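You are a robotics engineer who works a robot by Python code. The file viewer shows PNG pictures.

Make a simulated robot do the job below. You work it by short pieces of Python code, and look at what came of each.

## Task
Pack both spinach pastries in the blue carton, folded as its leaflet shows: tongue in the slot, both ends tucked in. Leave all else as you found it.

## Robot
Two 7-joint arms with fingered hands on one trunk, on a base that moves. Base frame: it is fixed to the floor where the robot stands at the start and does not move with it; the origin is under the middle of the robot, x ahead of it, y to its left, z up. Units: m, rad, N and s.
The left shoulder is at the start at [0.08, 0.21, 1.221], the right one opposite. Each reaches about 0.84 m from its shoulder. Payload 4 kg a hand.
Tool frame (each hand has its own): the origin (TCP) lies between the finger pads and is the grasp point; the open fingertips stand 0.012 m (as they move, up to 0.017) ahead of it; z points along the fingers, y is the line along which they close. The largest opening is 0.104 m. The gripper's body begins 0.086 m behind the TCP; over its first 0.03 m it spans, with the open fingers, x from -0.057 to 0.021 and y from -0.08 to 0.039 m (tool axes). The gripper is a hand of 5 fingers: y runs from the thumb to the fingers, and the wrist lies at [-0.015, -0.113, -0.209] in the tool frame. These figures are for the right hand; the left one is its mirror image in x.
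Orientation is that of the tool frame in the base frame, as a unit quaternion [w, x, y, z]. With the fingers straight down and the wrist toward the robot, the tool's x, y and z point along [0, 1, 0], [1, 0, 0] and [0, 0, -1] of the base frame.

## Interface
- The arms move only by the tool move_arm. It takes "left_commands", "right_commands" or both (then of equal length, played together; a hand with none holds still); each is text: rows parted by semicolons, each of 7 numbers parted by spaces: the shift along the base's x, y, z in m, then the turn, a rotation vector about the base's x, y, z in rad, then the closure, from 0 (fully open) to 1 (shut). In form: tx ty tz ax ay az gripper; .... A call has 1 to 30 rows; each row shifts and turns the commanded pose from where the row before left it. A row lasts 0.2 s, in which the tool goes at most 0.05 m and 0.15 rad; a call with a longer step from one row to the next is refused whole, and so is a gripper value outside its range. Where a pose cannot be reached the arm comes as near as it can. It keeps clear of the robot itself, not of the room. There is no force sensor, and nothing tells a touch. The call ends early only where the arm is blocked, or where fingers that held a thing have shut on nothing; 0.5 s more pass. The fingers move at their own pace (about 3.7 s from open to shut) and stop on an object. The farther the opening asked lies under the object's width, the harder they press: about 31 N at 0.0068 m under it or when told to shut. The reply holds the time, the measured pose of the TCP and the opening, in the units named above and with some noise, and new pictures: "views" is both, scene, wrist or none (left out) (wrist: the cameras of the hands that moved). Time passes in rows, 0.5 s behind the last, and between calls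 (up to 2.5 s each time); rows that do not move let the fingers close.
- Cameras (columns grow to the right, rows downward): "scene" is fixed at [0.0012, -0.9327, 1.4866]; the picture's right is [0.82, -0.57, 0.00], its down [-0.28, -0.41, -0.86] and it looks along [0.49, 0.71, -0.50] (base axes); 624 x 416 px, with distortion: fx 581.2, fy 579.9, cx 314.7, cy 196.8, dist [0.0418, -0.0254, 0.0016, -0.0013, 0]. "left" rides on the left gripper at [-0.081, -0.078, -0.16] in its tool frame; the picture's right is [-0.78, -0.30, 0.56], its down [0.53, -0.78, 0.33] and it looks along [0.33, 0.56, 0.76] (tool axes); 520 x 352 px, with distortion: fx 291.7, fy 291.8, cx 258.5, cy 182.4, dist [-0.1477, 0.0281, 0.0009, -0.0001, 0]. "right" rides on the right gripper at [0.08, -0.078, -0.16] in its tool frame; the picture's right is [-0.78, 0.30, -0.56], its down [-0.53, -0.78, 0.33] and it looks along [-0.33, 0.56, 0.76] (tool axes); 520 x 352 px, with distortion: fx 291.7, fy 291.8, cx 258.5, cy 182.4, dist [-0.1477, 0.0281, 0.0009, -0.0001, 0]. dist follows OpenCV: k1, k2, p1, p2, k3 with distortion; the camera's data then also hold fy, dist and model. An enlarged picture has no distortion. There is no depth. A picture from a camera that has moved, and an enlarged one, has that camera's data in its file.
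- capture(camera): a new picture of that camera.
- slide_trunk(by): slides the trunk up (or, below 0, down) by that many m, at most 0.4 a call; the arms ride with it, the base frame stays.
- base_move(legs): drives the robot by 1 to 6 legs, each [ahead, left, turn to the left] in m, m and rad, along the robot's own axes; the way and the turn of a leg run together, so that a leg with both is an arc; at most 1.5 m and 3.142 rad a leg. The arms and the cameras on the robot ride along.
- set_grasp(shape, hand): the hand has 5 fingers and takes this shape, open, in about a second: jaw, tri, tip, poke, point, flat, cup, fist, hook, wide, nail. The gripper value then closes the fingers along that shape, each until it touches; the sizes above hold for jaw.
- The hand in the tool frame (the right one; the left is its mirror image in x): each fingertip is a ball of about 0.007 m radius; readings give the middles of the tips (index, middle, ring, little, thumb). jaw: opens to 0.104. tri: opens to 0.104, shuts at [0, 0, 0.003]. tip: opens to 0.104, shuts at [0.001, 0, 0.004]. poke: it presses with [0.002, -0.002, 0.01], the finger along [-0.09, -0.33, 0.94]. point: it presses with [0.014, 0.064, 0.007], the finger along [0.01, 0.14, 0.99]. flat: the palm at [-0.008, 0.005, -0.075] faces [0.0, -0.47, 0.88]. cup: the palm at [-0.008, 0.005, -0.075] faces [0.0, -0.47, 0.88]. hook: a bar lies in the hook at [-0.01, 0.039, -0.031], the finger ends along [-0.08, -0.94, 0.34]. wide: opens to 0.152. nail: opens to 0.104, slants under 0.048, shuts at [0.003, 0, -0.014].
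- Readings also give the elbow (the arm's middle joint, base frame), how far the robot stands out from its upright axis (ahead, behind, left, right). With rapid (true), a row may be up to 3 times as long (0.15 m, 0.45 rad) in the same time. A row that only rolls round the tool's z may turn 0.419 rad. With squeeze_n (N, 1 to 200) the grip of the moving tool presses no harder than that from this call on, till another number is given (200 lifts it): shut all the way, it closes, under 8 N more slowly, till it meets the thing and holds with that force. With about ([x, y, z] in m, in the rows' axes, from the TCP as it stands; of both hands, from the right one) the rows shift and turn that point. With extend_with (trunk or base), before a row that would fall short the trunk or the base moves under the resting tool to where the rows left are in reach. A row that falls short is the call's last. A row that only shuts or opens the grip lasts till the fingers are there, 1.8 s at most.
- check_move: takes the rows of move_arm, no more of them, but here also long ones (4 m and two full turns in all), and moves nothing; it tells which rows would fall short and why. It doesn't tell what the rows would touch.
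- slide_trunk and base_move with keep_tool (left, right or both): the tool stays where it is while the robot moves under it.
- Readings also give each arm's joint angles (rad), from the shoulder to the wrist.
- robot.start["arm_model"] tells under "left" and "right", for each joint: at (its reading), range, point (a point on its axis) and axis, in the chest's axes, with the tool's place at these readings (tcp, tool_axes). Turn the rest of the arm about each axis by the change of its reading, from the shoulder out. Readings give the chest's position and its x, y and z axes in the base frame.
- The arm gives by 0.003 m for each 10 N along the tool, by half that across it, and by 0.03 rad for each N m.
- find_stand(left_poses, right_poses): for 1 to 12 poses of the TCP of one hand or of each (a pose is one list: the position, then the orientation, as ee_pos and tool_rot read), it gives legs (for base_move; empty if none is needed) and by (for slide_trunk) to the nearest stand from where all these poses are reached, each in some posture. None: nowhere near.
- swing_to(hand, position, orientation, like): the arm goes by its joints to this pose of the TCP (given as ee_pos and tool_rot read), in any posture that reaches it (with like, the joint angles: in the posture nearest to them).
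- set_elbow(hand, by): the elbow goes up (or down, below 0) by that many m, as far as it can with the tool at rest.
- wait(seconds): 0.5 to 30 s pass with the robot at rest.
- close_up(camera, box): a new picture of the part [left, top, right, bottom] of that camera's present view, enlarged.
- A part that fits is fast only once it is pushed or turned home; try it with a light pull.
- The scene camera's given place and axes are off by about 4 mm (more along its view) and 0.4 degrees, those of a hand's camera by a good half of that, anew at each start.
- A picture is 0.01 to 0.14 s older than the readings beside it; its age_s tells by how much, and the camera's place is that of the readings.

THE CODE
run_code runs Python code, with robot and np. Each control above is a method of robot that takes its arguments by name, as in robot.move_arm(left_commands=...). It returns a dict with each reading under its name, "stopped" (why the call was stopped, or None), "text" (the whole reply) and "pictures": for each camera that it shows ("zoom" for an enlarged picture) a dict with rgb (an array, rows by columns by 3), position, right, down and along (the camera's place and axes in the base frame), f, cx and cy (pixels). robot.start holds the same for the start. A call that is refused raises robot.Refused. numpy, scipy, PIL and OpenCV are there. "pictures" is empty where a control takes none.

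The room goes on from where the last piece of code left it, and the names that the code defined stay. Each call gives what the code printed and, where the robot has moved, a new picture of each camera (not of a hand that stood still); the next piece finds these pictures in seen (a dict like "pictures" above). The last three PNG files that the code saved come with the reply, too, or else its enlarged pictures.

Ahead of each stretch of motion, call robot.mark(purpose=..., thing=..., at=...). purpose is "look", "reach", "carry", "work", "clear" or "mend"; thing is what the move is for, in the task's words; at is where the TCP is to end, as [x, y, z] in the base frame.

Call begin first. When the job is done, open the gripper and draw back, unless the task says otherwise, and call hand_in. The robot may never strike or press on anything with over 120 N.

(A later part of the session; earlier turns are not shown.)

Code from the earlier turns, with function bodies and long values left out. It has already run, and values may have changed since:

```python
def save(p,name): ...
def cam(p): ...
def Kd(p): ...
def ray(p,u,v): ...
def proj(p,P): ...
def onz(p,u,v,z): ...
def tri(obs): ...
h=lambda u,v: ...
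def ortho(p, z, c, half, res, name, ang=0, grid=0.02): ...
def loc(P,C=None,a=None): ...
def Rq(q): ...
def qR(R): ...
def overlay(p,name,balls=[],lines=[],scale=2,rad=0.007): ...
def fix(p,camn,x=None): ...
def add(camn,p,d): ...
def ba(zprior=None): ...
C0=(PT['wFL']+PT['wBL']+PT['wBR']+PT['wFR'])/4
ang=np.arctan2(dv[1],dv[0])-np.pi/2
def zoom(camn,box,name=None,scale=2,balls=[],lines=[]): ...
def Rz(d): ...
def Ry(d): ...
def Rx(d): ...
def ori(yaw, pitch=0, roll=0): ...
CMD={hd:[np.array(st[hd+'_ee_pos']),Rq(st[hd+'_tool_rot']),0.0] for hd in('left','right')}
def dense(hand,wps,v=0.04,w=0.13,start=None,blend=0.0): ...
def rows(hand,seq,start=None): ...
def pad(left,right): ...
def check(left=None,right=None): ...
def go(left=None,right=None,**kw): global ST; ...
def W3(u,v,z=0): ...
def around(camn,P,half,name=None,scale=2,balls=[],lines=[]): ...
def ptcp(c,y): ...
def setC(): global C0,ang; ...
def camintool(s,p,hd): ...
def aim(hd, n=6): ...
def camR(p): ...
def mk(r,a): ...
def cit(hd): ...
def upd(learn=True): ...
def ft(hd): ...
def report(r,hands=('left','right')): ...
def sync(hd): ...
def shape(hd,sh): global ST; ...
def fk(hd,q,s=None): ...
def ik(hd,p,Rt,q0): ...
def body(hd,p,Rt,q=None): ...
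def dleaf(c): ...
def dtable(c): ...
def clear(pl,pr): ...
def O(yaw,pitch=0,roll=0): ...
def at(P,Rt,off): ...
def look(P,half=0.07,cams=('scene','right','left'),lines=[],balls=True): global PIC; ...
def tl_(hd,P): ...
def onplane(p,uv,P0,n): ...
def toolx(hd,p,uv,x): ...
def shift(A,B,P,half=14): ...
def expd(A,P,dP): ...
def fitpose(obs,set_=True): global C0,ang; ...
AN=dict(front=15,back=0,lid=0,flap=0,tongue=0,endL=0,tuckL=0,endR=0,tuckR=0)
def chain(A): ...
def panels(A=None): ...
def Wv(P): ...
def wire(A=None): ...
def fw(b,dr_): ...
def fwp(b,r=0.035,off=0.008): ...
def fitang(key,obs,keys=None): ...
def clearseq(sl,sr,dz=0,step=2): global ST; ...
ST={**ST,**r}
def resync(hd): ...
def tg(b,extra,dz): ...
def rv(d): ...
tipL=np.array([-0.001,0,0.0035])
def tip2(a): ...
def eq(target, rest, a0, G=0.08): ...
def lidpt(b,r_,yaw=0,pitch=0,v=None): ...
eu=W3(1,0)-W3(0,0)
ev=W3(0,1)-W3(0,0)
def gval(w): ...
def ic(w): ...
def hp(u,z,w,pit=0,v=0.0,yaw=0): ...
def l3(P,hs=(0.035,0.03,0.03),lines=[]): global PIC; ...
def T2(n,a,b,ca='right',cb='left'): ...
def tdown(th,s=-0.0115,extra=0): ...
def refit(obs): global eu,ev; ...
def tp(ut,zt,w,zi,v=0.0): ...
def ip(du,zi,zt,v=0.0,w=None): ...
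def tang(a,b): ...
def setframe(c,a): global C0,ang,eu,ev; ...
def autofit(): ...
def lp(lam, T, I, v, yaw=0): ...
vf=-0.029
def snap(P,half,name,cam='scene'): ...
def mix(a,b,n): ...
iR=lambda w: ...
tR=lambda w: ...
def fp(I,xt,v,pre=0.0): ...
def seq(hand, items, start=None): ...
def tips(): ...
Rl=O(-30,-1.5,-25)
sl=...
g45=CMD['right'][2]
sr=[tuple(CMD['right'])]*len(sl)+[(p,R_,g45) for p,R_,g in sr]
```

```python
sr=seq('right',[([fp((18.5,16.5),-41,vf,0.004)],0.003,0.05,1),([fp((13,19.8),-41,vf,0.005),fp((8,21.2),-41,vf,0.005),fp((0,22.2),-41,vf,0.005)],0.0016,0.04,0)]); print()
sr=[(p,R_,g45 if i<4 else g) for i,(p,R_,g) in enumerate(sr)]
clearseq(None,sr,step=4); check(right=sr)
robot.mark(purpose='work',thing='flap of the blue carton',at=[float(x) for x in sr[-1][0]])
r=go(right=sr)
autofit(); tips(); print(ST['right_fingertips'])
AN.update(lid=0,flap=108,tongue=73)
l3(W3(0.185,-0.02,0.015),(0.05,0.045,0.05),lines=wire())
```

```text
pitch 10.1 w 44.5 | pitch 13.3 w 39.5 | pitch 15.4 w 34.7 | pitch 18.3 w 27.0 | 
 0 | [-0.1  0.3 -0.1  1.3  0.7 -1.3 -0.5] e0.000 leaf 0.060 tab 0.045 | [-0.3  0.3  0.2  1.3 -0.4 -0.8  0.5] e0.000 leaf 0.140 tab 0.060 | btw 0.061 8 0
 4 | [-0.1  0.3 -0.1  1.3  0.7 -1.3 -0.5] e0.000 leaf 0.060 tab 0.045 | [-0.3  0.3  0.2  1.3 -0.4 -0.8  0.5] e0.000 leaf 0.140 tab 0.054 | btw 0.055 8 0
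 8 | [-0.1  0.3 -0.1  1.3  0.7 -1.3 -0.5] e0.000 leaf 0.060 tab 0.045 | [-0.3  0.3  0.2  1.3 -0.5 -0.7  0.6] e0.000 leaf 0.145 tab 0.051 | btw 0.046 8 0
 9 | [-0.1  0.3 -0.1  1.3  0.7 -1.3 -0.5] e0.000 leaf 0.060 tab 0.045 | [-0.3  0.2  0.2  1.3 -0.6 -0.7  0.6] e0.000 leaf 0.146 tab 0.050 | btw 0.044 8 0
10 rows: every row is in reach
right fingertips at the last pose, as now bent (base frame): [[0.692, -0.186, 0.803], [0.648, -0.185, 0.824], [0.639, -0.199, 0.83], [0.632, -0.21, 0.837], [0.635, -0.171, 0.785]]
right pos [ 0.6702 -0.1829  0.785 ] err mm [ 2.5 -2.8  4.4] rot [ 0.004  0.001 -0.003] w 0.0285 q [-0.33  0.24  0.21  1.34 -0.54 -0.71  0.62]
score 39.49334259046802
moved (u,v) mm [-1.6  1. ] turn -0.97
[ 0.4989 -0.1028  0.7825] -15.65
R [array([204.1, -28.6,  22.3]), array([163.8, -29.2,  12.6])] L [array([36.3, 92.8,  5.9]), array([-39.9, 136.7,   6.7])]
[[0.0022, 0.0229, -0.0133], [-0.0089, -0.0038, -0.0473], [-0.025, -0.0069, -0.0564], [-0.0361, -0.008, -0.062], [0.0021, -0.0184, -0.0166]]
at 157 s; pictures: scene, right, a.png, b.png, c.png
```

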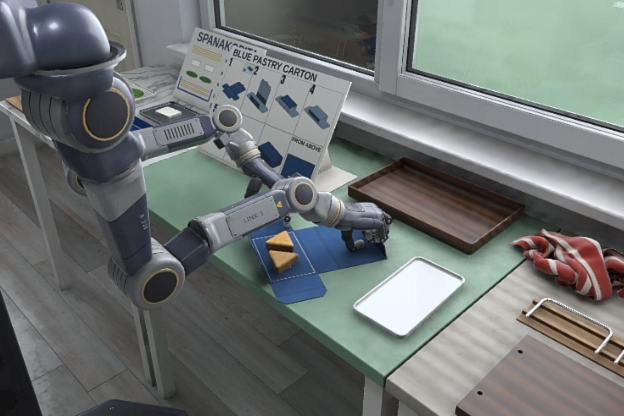

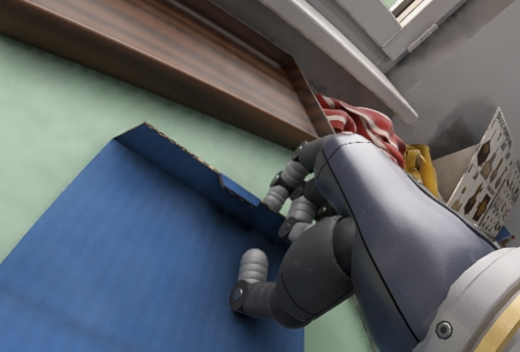

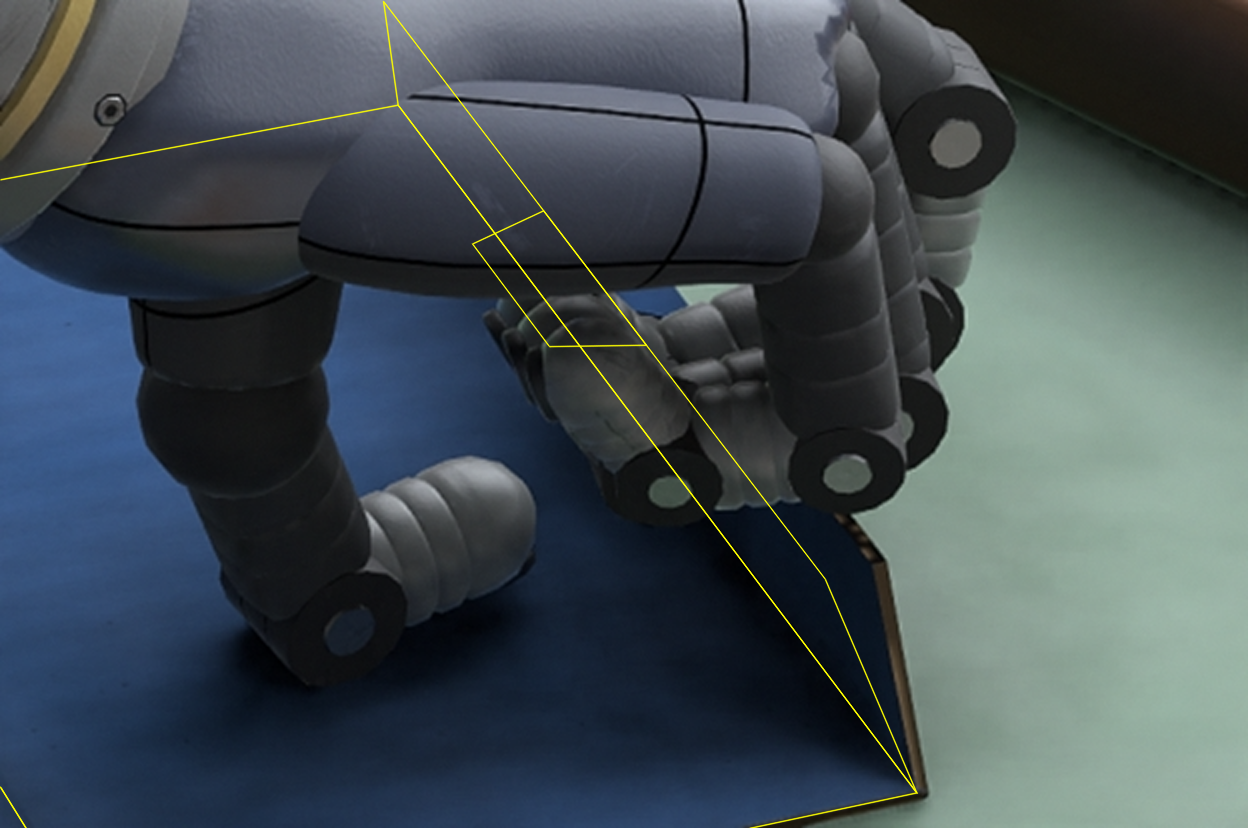

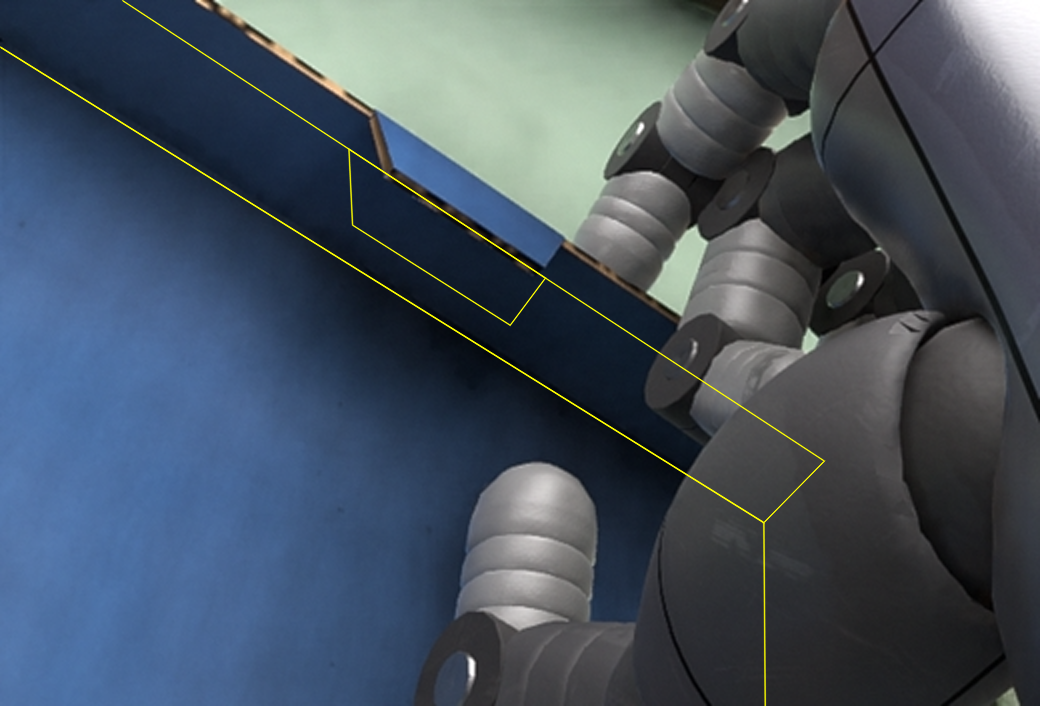

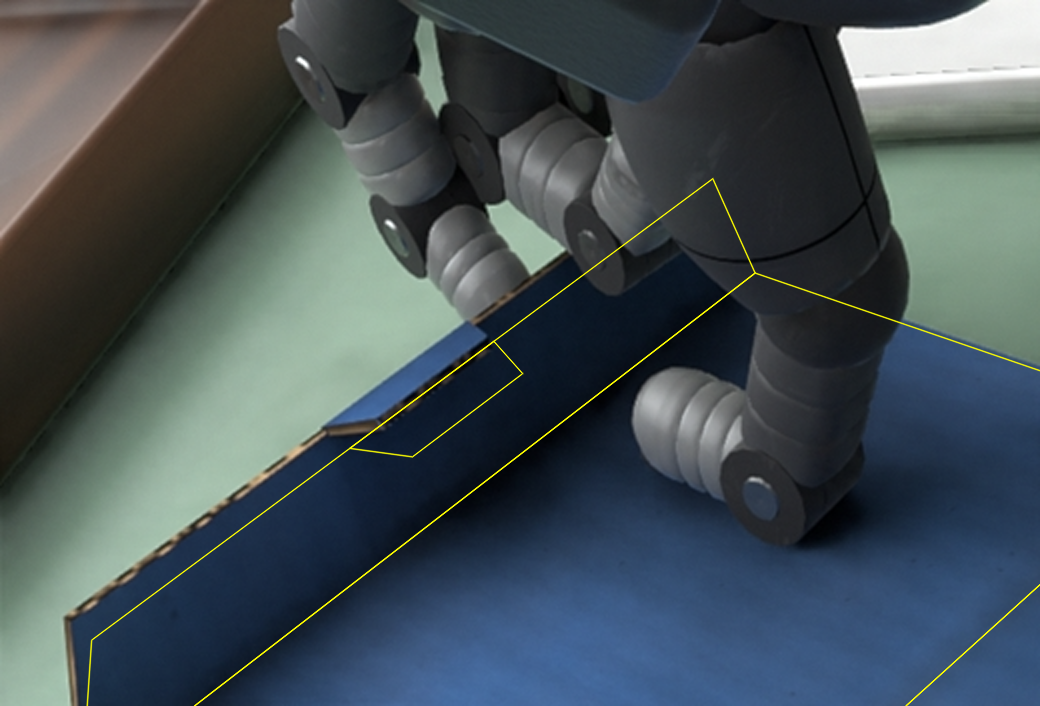

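```python
def now_R():
    w=(1-CMD['right'][2])*0.1035; a=loc(CMD['right'][0]+CMD['right'][1].apply(iR(w)))*1000; b=loc(CMD['right'][0]+CMD['right'][1].apply(tR(w)))*1000
    print('cmd index',(a-[196.6,0,0]).round(1),'thumb',(b-[196.6,0,0]).round(1),'w',round(w,4)); return a,b
a,b=now_R(); vv=(a[1]+b[1])/2000; xt=b[0]-196.6
sr=seq('right',[([fp((-4,22.8),xt,vv,0.005),fp((-9.5,21.8),xt,vv,0.005)],0.0015,0.04,0)]); print()
clearseq(None,sr,step=4); check(right=sr)
robot.mark(purpose='work',thing='flap of the blue carton',at=[float(x) for x in sr[-1][0]])
r=go(right=sr)
autofit(); tips(); print(ST['right_fingertips'])
AN.update(lid=0,flap=122,tongue=73)
l3(W3(0.185,-0.02,0.015),(0.05,0.045,0.05),lines=wire())
```

```text
cmd index [  2.1 -26.7  17.2] thumb [-38.9 -27.4   5.6] w 0.027
pitch 20.8 w 21.0 | pitch 22.0 w 15.4 | 
 0 | [-0.1  0.3 -0.1  1.3  0.7 -1.3 -0.5] e0.000 leaf 0.060 tab 0.045 | [-0.3  0.2  0.2  1.3 -0.6 -0.7  0.7] e0.000 leaf 0.146 tab 0.050 | btw 0.042 8 0
 3 | [-0.1  0.3 -0.1  1.3  0.7 -1.3 -0.5] e0.000 leaf 0.060 tab 0.045 | [-0.4  0.2  0.2  1.3 -0.7 -0.7  0.8] e0.000 leaf 0.147 tab 0.047 | btw 0.037 8 0
4 rows: every row is in reach
right fingertips at the last pose, as now bent (base frame): [[0.68, -0.182, 0.802], [0.64, -0.182, 0.823], [0.63, -0.196, 0.83], [0.624, -0.206, 0.836], [0.641, -0.171, 0.788]]
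right pos [ 0.6625 -0.1809  0.7826] err mm [-0.3 -2.   1.1] rot [ 0.003 -0.004 -0.004] w 0.0053 q [-0.36  0.19  0.2   1.36 -0.68 -0.66  0.77]
score 39.24284284358794
moved (u,v) mm [-1.4  0.9] turn -0.93
[ 0.4978 -0.1016  0.7825] -16.58
R [array([181.1, -25.6,  17.7]), array([168.1, -26.7,  13.5])] L [array([36.7, 91.9,  6.4]), array([-41.7, 134.7,   6.9])]
[[0.0035, 0.0073, -0.016], [-0.0077, -0.0041, -0.0569], [-0.0252, -0.0061, -0.0645], [-0.0374, -0.006, -0.0696], [0.0026, -0.0064, -0.017]]
at 158 s; pictures: scene, right, left, a.png, b.png, c.png
```

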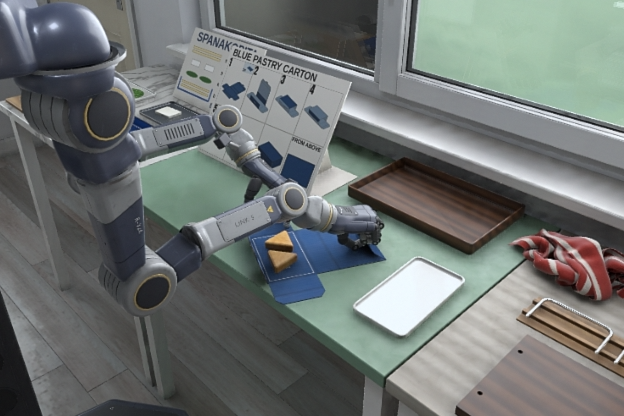

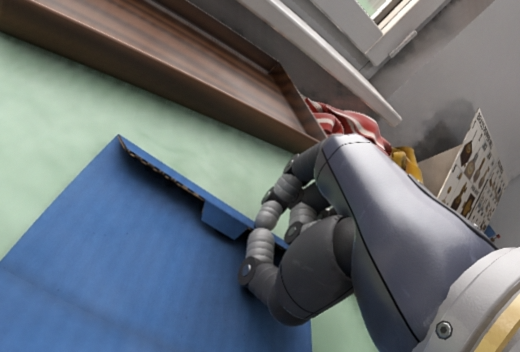

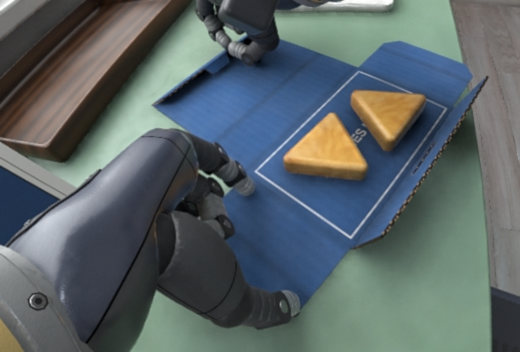

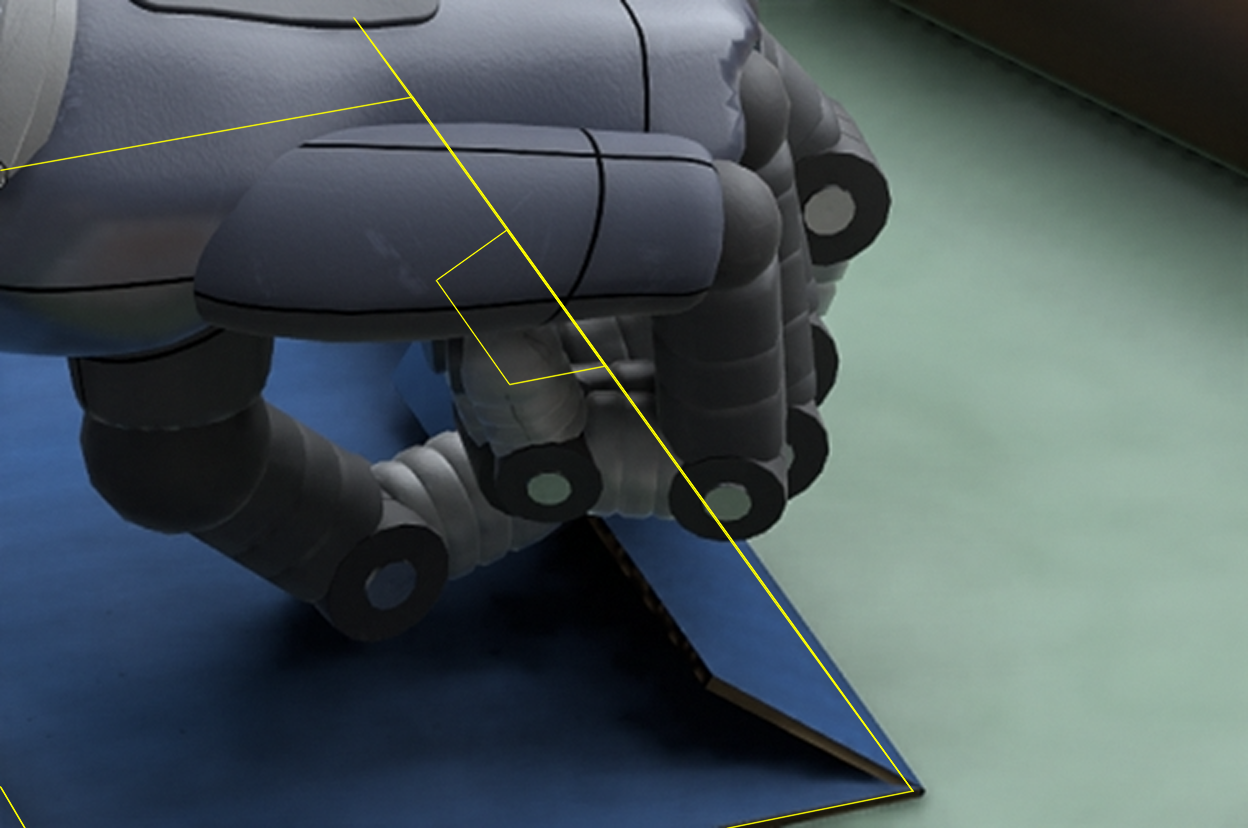

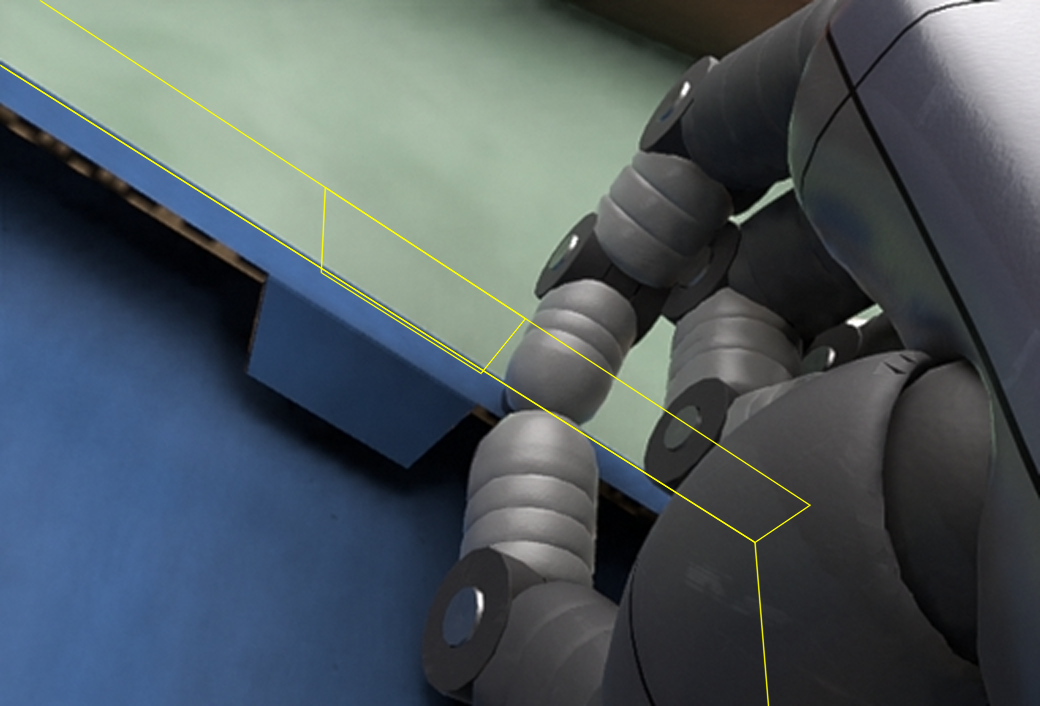

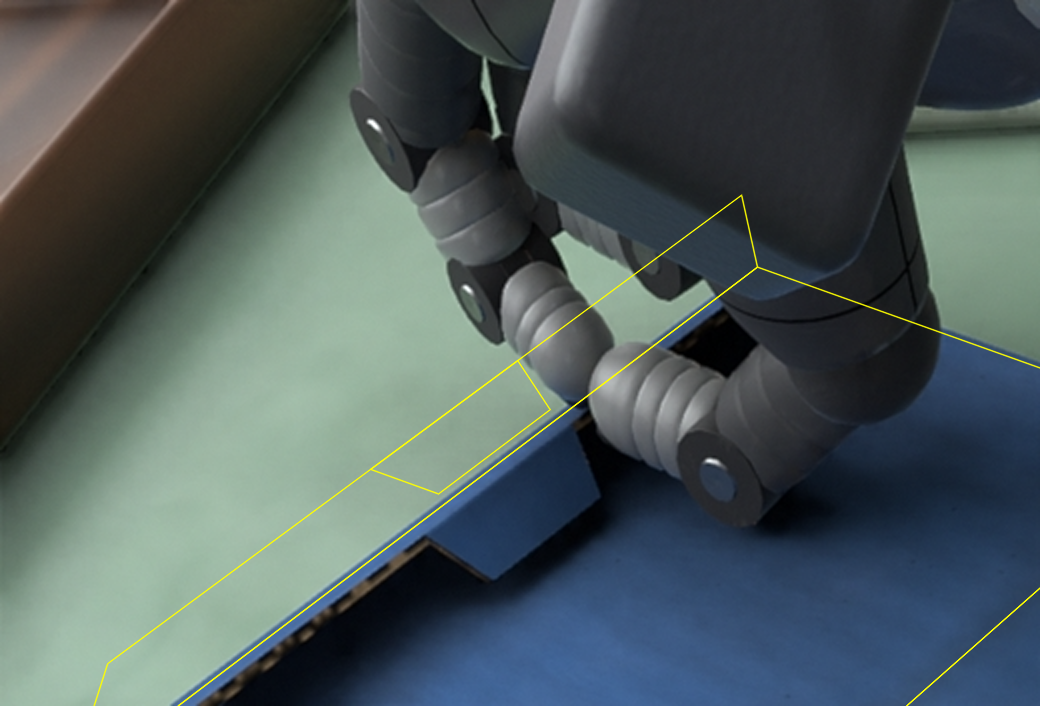

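```python
tang(loc(onplane(PIC['scene'],(923,789),W3(0,-0.0797,0),ev)),loc(onplane(PIC['scene'],(712,678),W3(0,-0.068,0),ev)))
tang(T2('baseL',(267,275),(427,537)),T2('tipL',(248,372),(495,579)))
tang(T2('baseR',(478,406),(574,424)),T2('tipR',(409,468),(600,496)))
```

```text
angle 150.1 len 0.0263
baseL [0.1719 0.0166 0.0135] [0.0001, 0.0001] tool [ 0.0437 -0.0016 -0.0162]
tipL [0.1635 0.0126 0.0064] [0.0001, 0.0001] tool [ 0.0399 -0.0121 -0.0129]
angle -140.0 len 0.011
baseR [ 0.1704 -0.0144  0.0147] [0.0001, 0.0001] tool [ 0.0127 -0.003  -0.0181]
tipR [ 0.1638 -0.0111  0.0061] [0.0, 0.0] tool [ 0.0162 -0.0123 -0.0127]
angle -127.6 len 0.0108
at 158 s; pictures: none, as the robot has not moved
```

```python
piv=CMD['right'][0]+CMD['right'][1].apply([0.002,-0.026,-0.009]); Rn=rv(-4.5)*CMD['right'][1]
pn=at(piv-0.0015*eu-[0,0,0.0008],Rn,[0.002,-0.026,-0.009])
sr=seq('right',[([(pn,Rn,None)],0.0012,0.03,3)])
robot.mark(purpose='work',thing='flap of the blue carton',at=[float(x) for x in sr[-1][0]])
r=go(right=sr); tips(); print(ST['right_fingertips'])
AN.update(flap=158)
l3(W3(0.185,-0.02,0.015),(0.05,0.045,0.05))
```

```text
right pos [ 0.6638 -0.1791  0.7828] err mm [ 2.4 -0.6  4.3] rot [ 0.004 -0.005 -0.001] w 0.0182 q [-0.34  0.23  0.2   1.36 -0.56 -0.74  0.65]
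R [array([193.8, -24.1,  17.4]), array([160.8, -24.3,   9.7])] L [array([34.4, 91.9,  5.9]), array([-41.5, 135. ,   7.2])]
[[0.0027, 0.0173, -0.0123], [-0.0083, -0.0028, -0.0474], [-0.0255, -0.0068, -0.0548], [-0.0364, -0.0079, -0.0622], [0.003, -0.0165, -0.0151]]
at 160 s; pictures: scene, right, left, a.png, b.png, c.png
```

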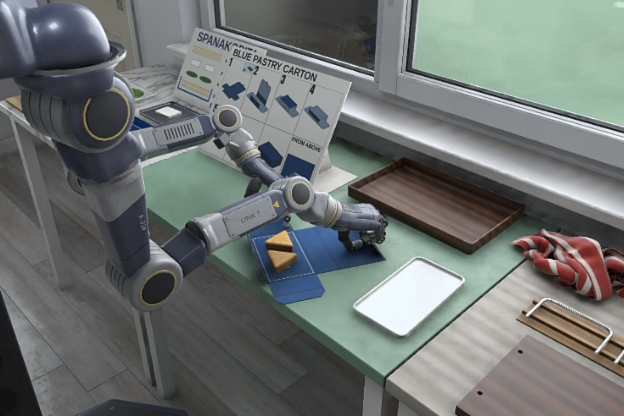

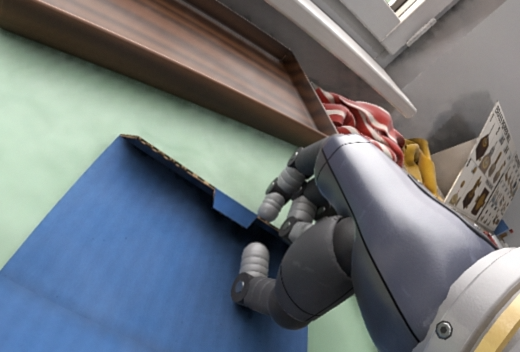

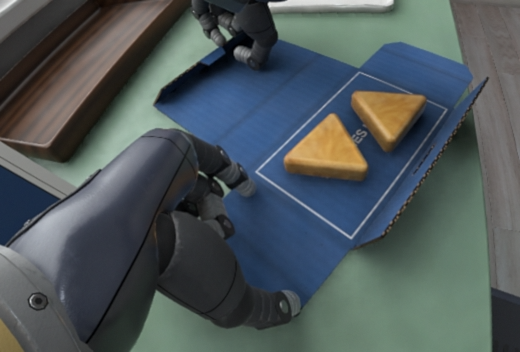

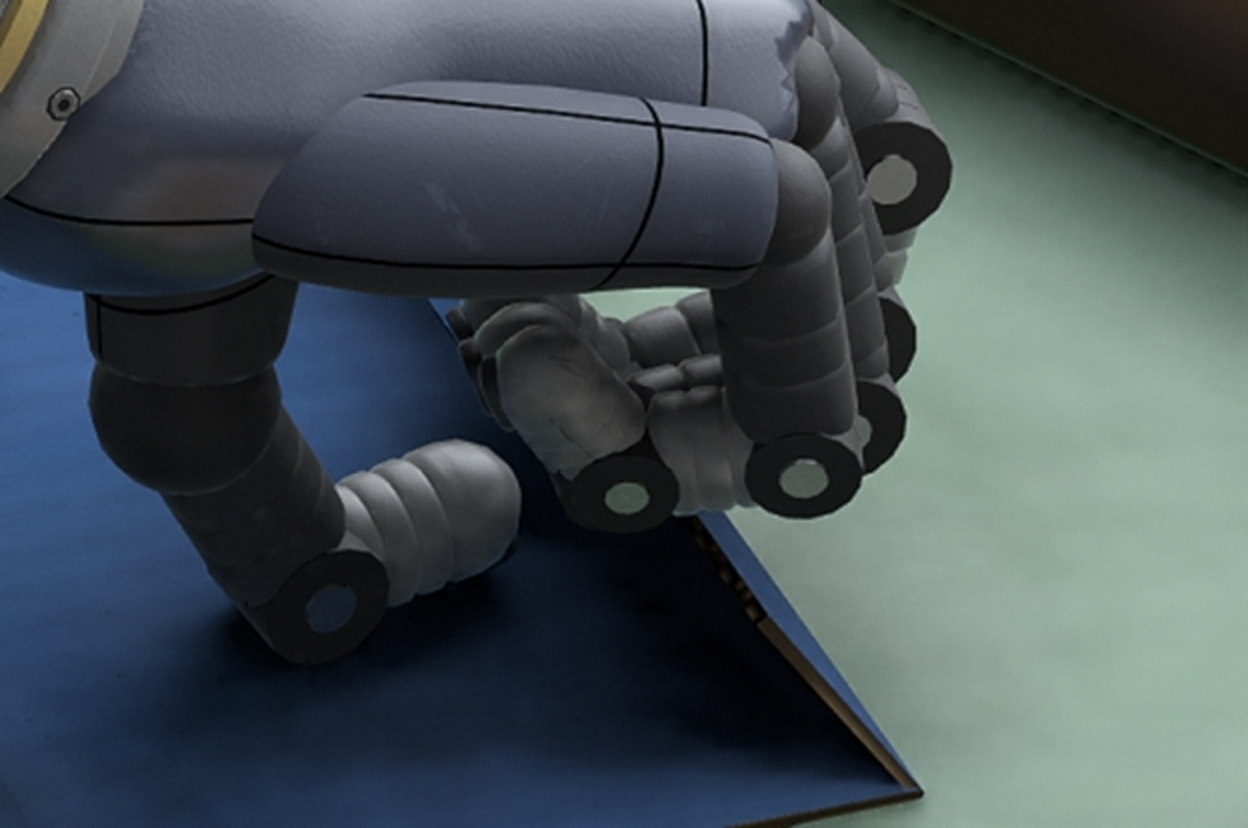

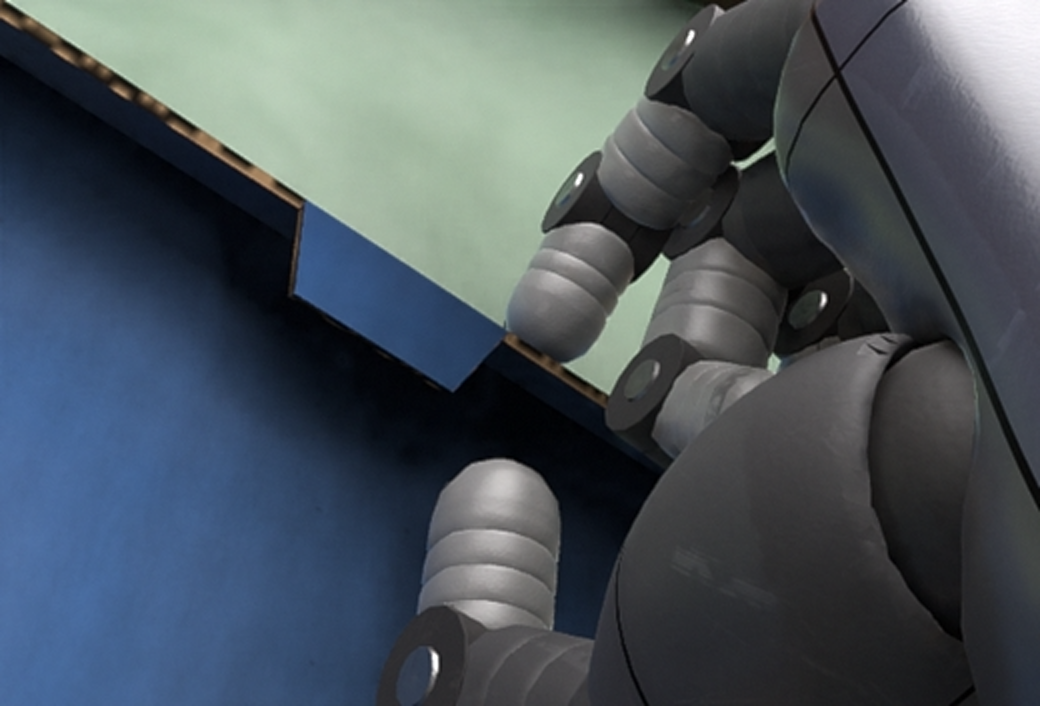

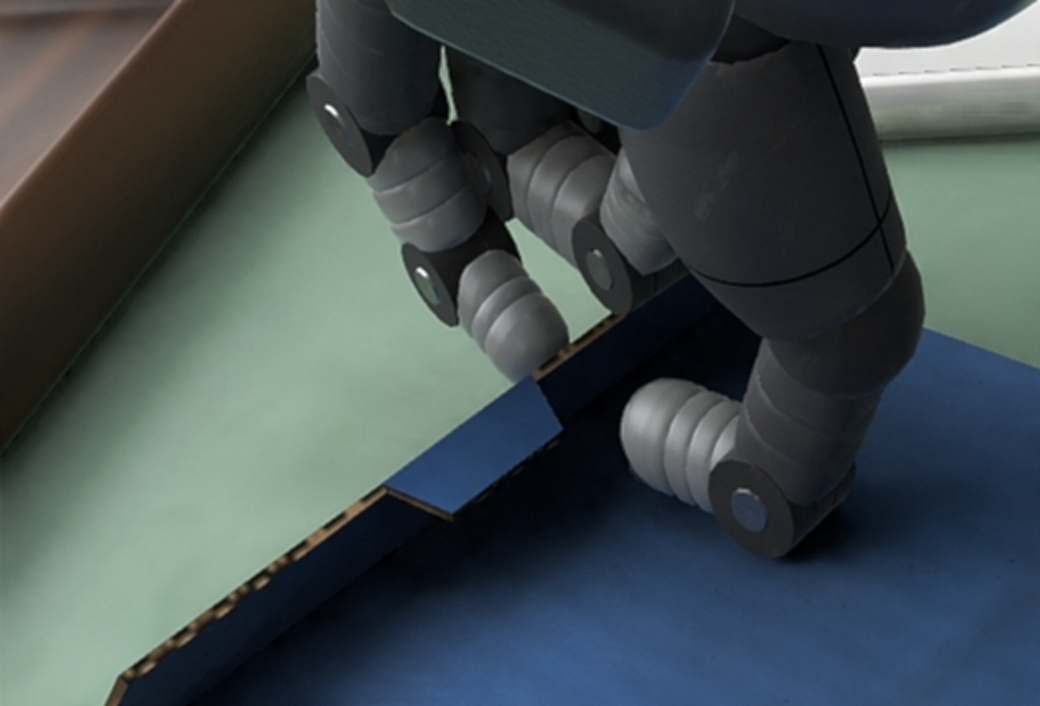

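```python
sr=seq('right',[([(CMD['right'][0]-0.006*eu-0.001*ev,None,gval(0.008))],0.0015,0.03,7)])
robot.mark(purpose='work',thing='flap of the blue carton',at=[float(x) for x in sr[-1][0]])
r=go(right=sr,squeeze_n=15); tips(); print(ST['right_fingertips'])
l3(W3(0.185,-0.02,0.015),(0.05,0.045,0.05))
```

```text
right pos [ 0.6579 -0.1788  0.7841] err mm [ 2.5 -1.1  5.6] rot [ 0.005 -0.006 -0.001] w 0.0242 q [-0.35  0.21  0.2   1.38 -0.55 -0.74  0.65]
R [array([185.2, -25.3,  19.5]), array([151. , -26.8,  13.1])] L [array([35.4, 91. ,  6.6]), array([-43. , 134.6,   7.9])]
[[0.003, 0.0148, -0.014], [-0.0083, -0.0028, -0.0474], [-0.0255, -0.0068, -0.0548], [-0.0367, -0.0089, -0.0622], [0.002, -0.0197, -0.0183]]
at 163 s; pictures: scene, right, a.png, b.png, c.png
```

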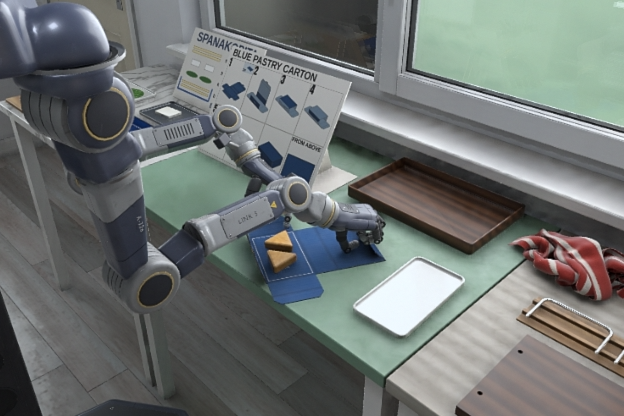

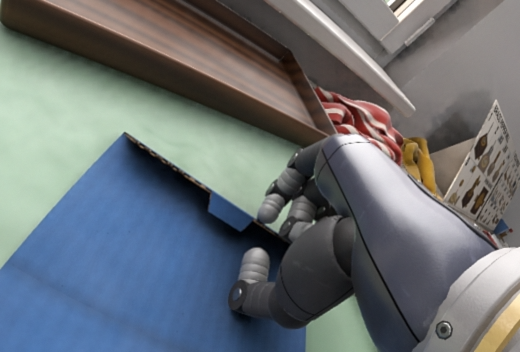

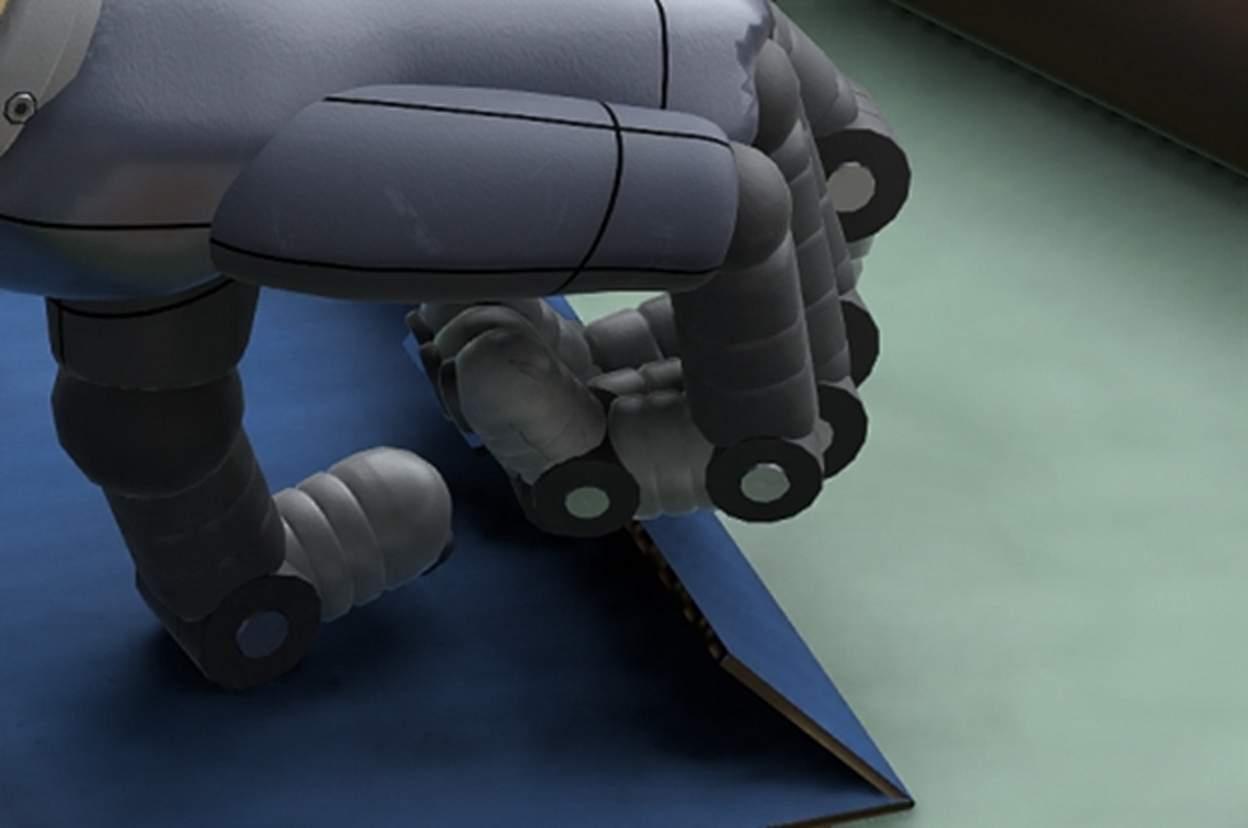

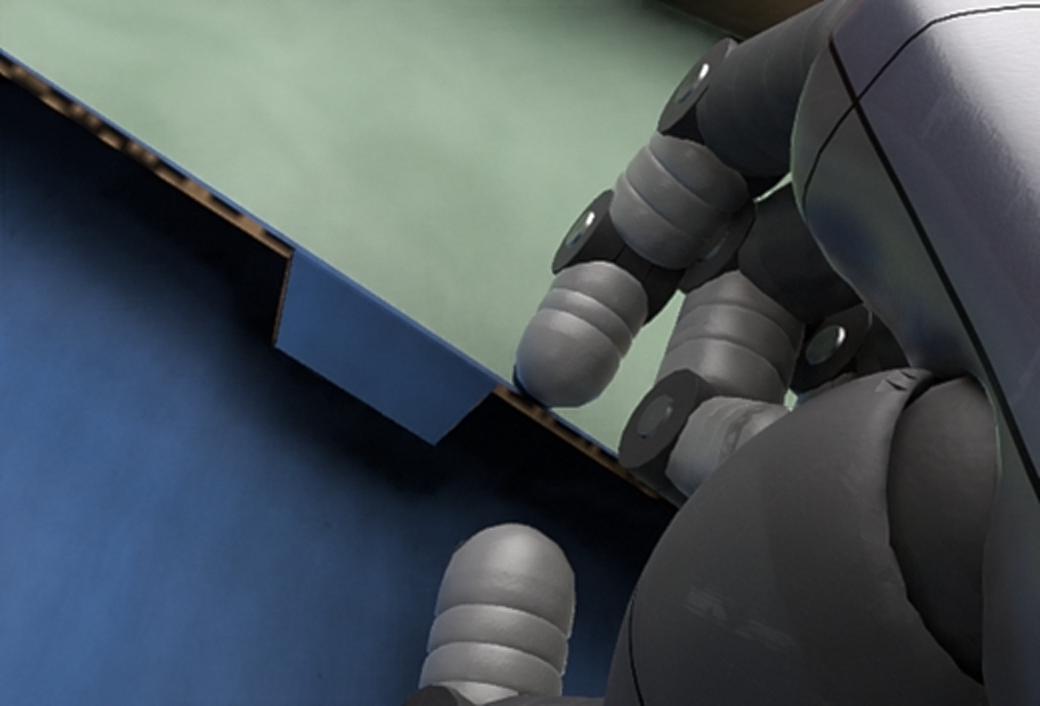

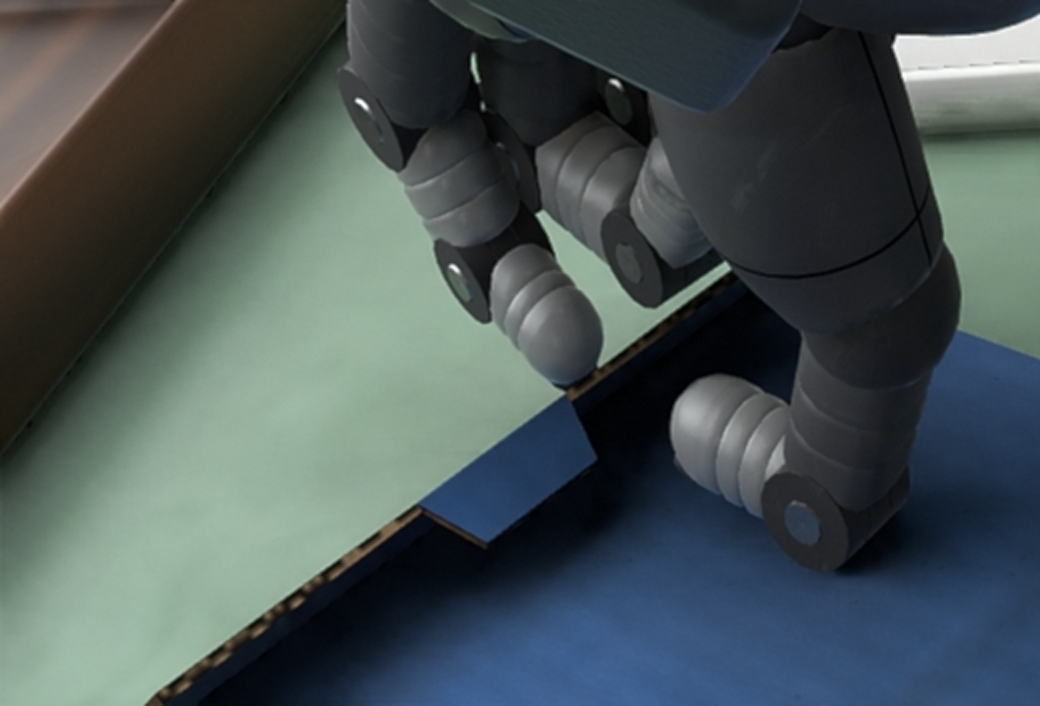

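```python
hl=[0.002,-0.037,-0.009]
piv=CMD['right'][0]+CMD['right'][1].apply(hl); Rn=rv(-6.5)*CMD['right'][1]
sr=seq('right',[([(at(piv-0.002*eu,Rn,hl),Rn,None)],0.0015,0.03,3)])
robot.mark(purpose='work',thing='flap of the blue carton',at=[float(x) for x in sr[-1][0]])
r=go(right=sr); tips(); print(ST['right_fingertips'])
l3(W3(0.185,-0.02,0.015),(0.05,0.045,0.05))
```

```text
right pos [ 0.6554 -0.1797  0.7797] err mm [ 1.9 -2.6  5.5] rot [ 0.    -0.003 -0.002] w 0.025 q [-0.32  0.27  0.21  1.36 -0.44 -0.86  0.53]
R [array([185. , -26.8,  13.8]), array([148.1, -28.8,   8.5])] L [array([35.4, 91.4,  7.7]), array([-43.1, 135. ,   8.9])]
[[0.003, 0.0148, -0.014], [-0.0083, -0.0028, -0.0474], [-0.0255, -0.0068, -0.0548], [-0.0367, -0.0089, -0.0622], [0.0015, -0.0225, -0.0159]]
at 165 s; pictures: scene, right, a.png, b.png, c.png
```

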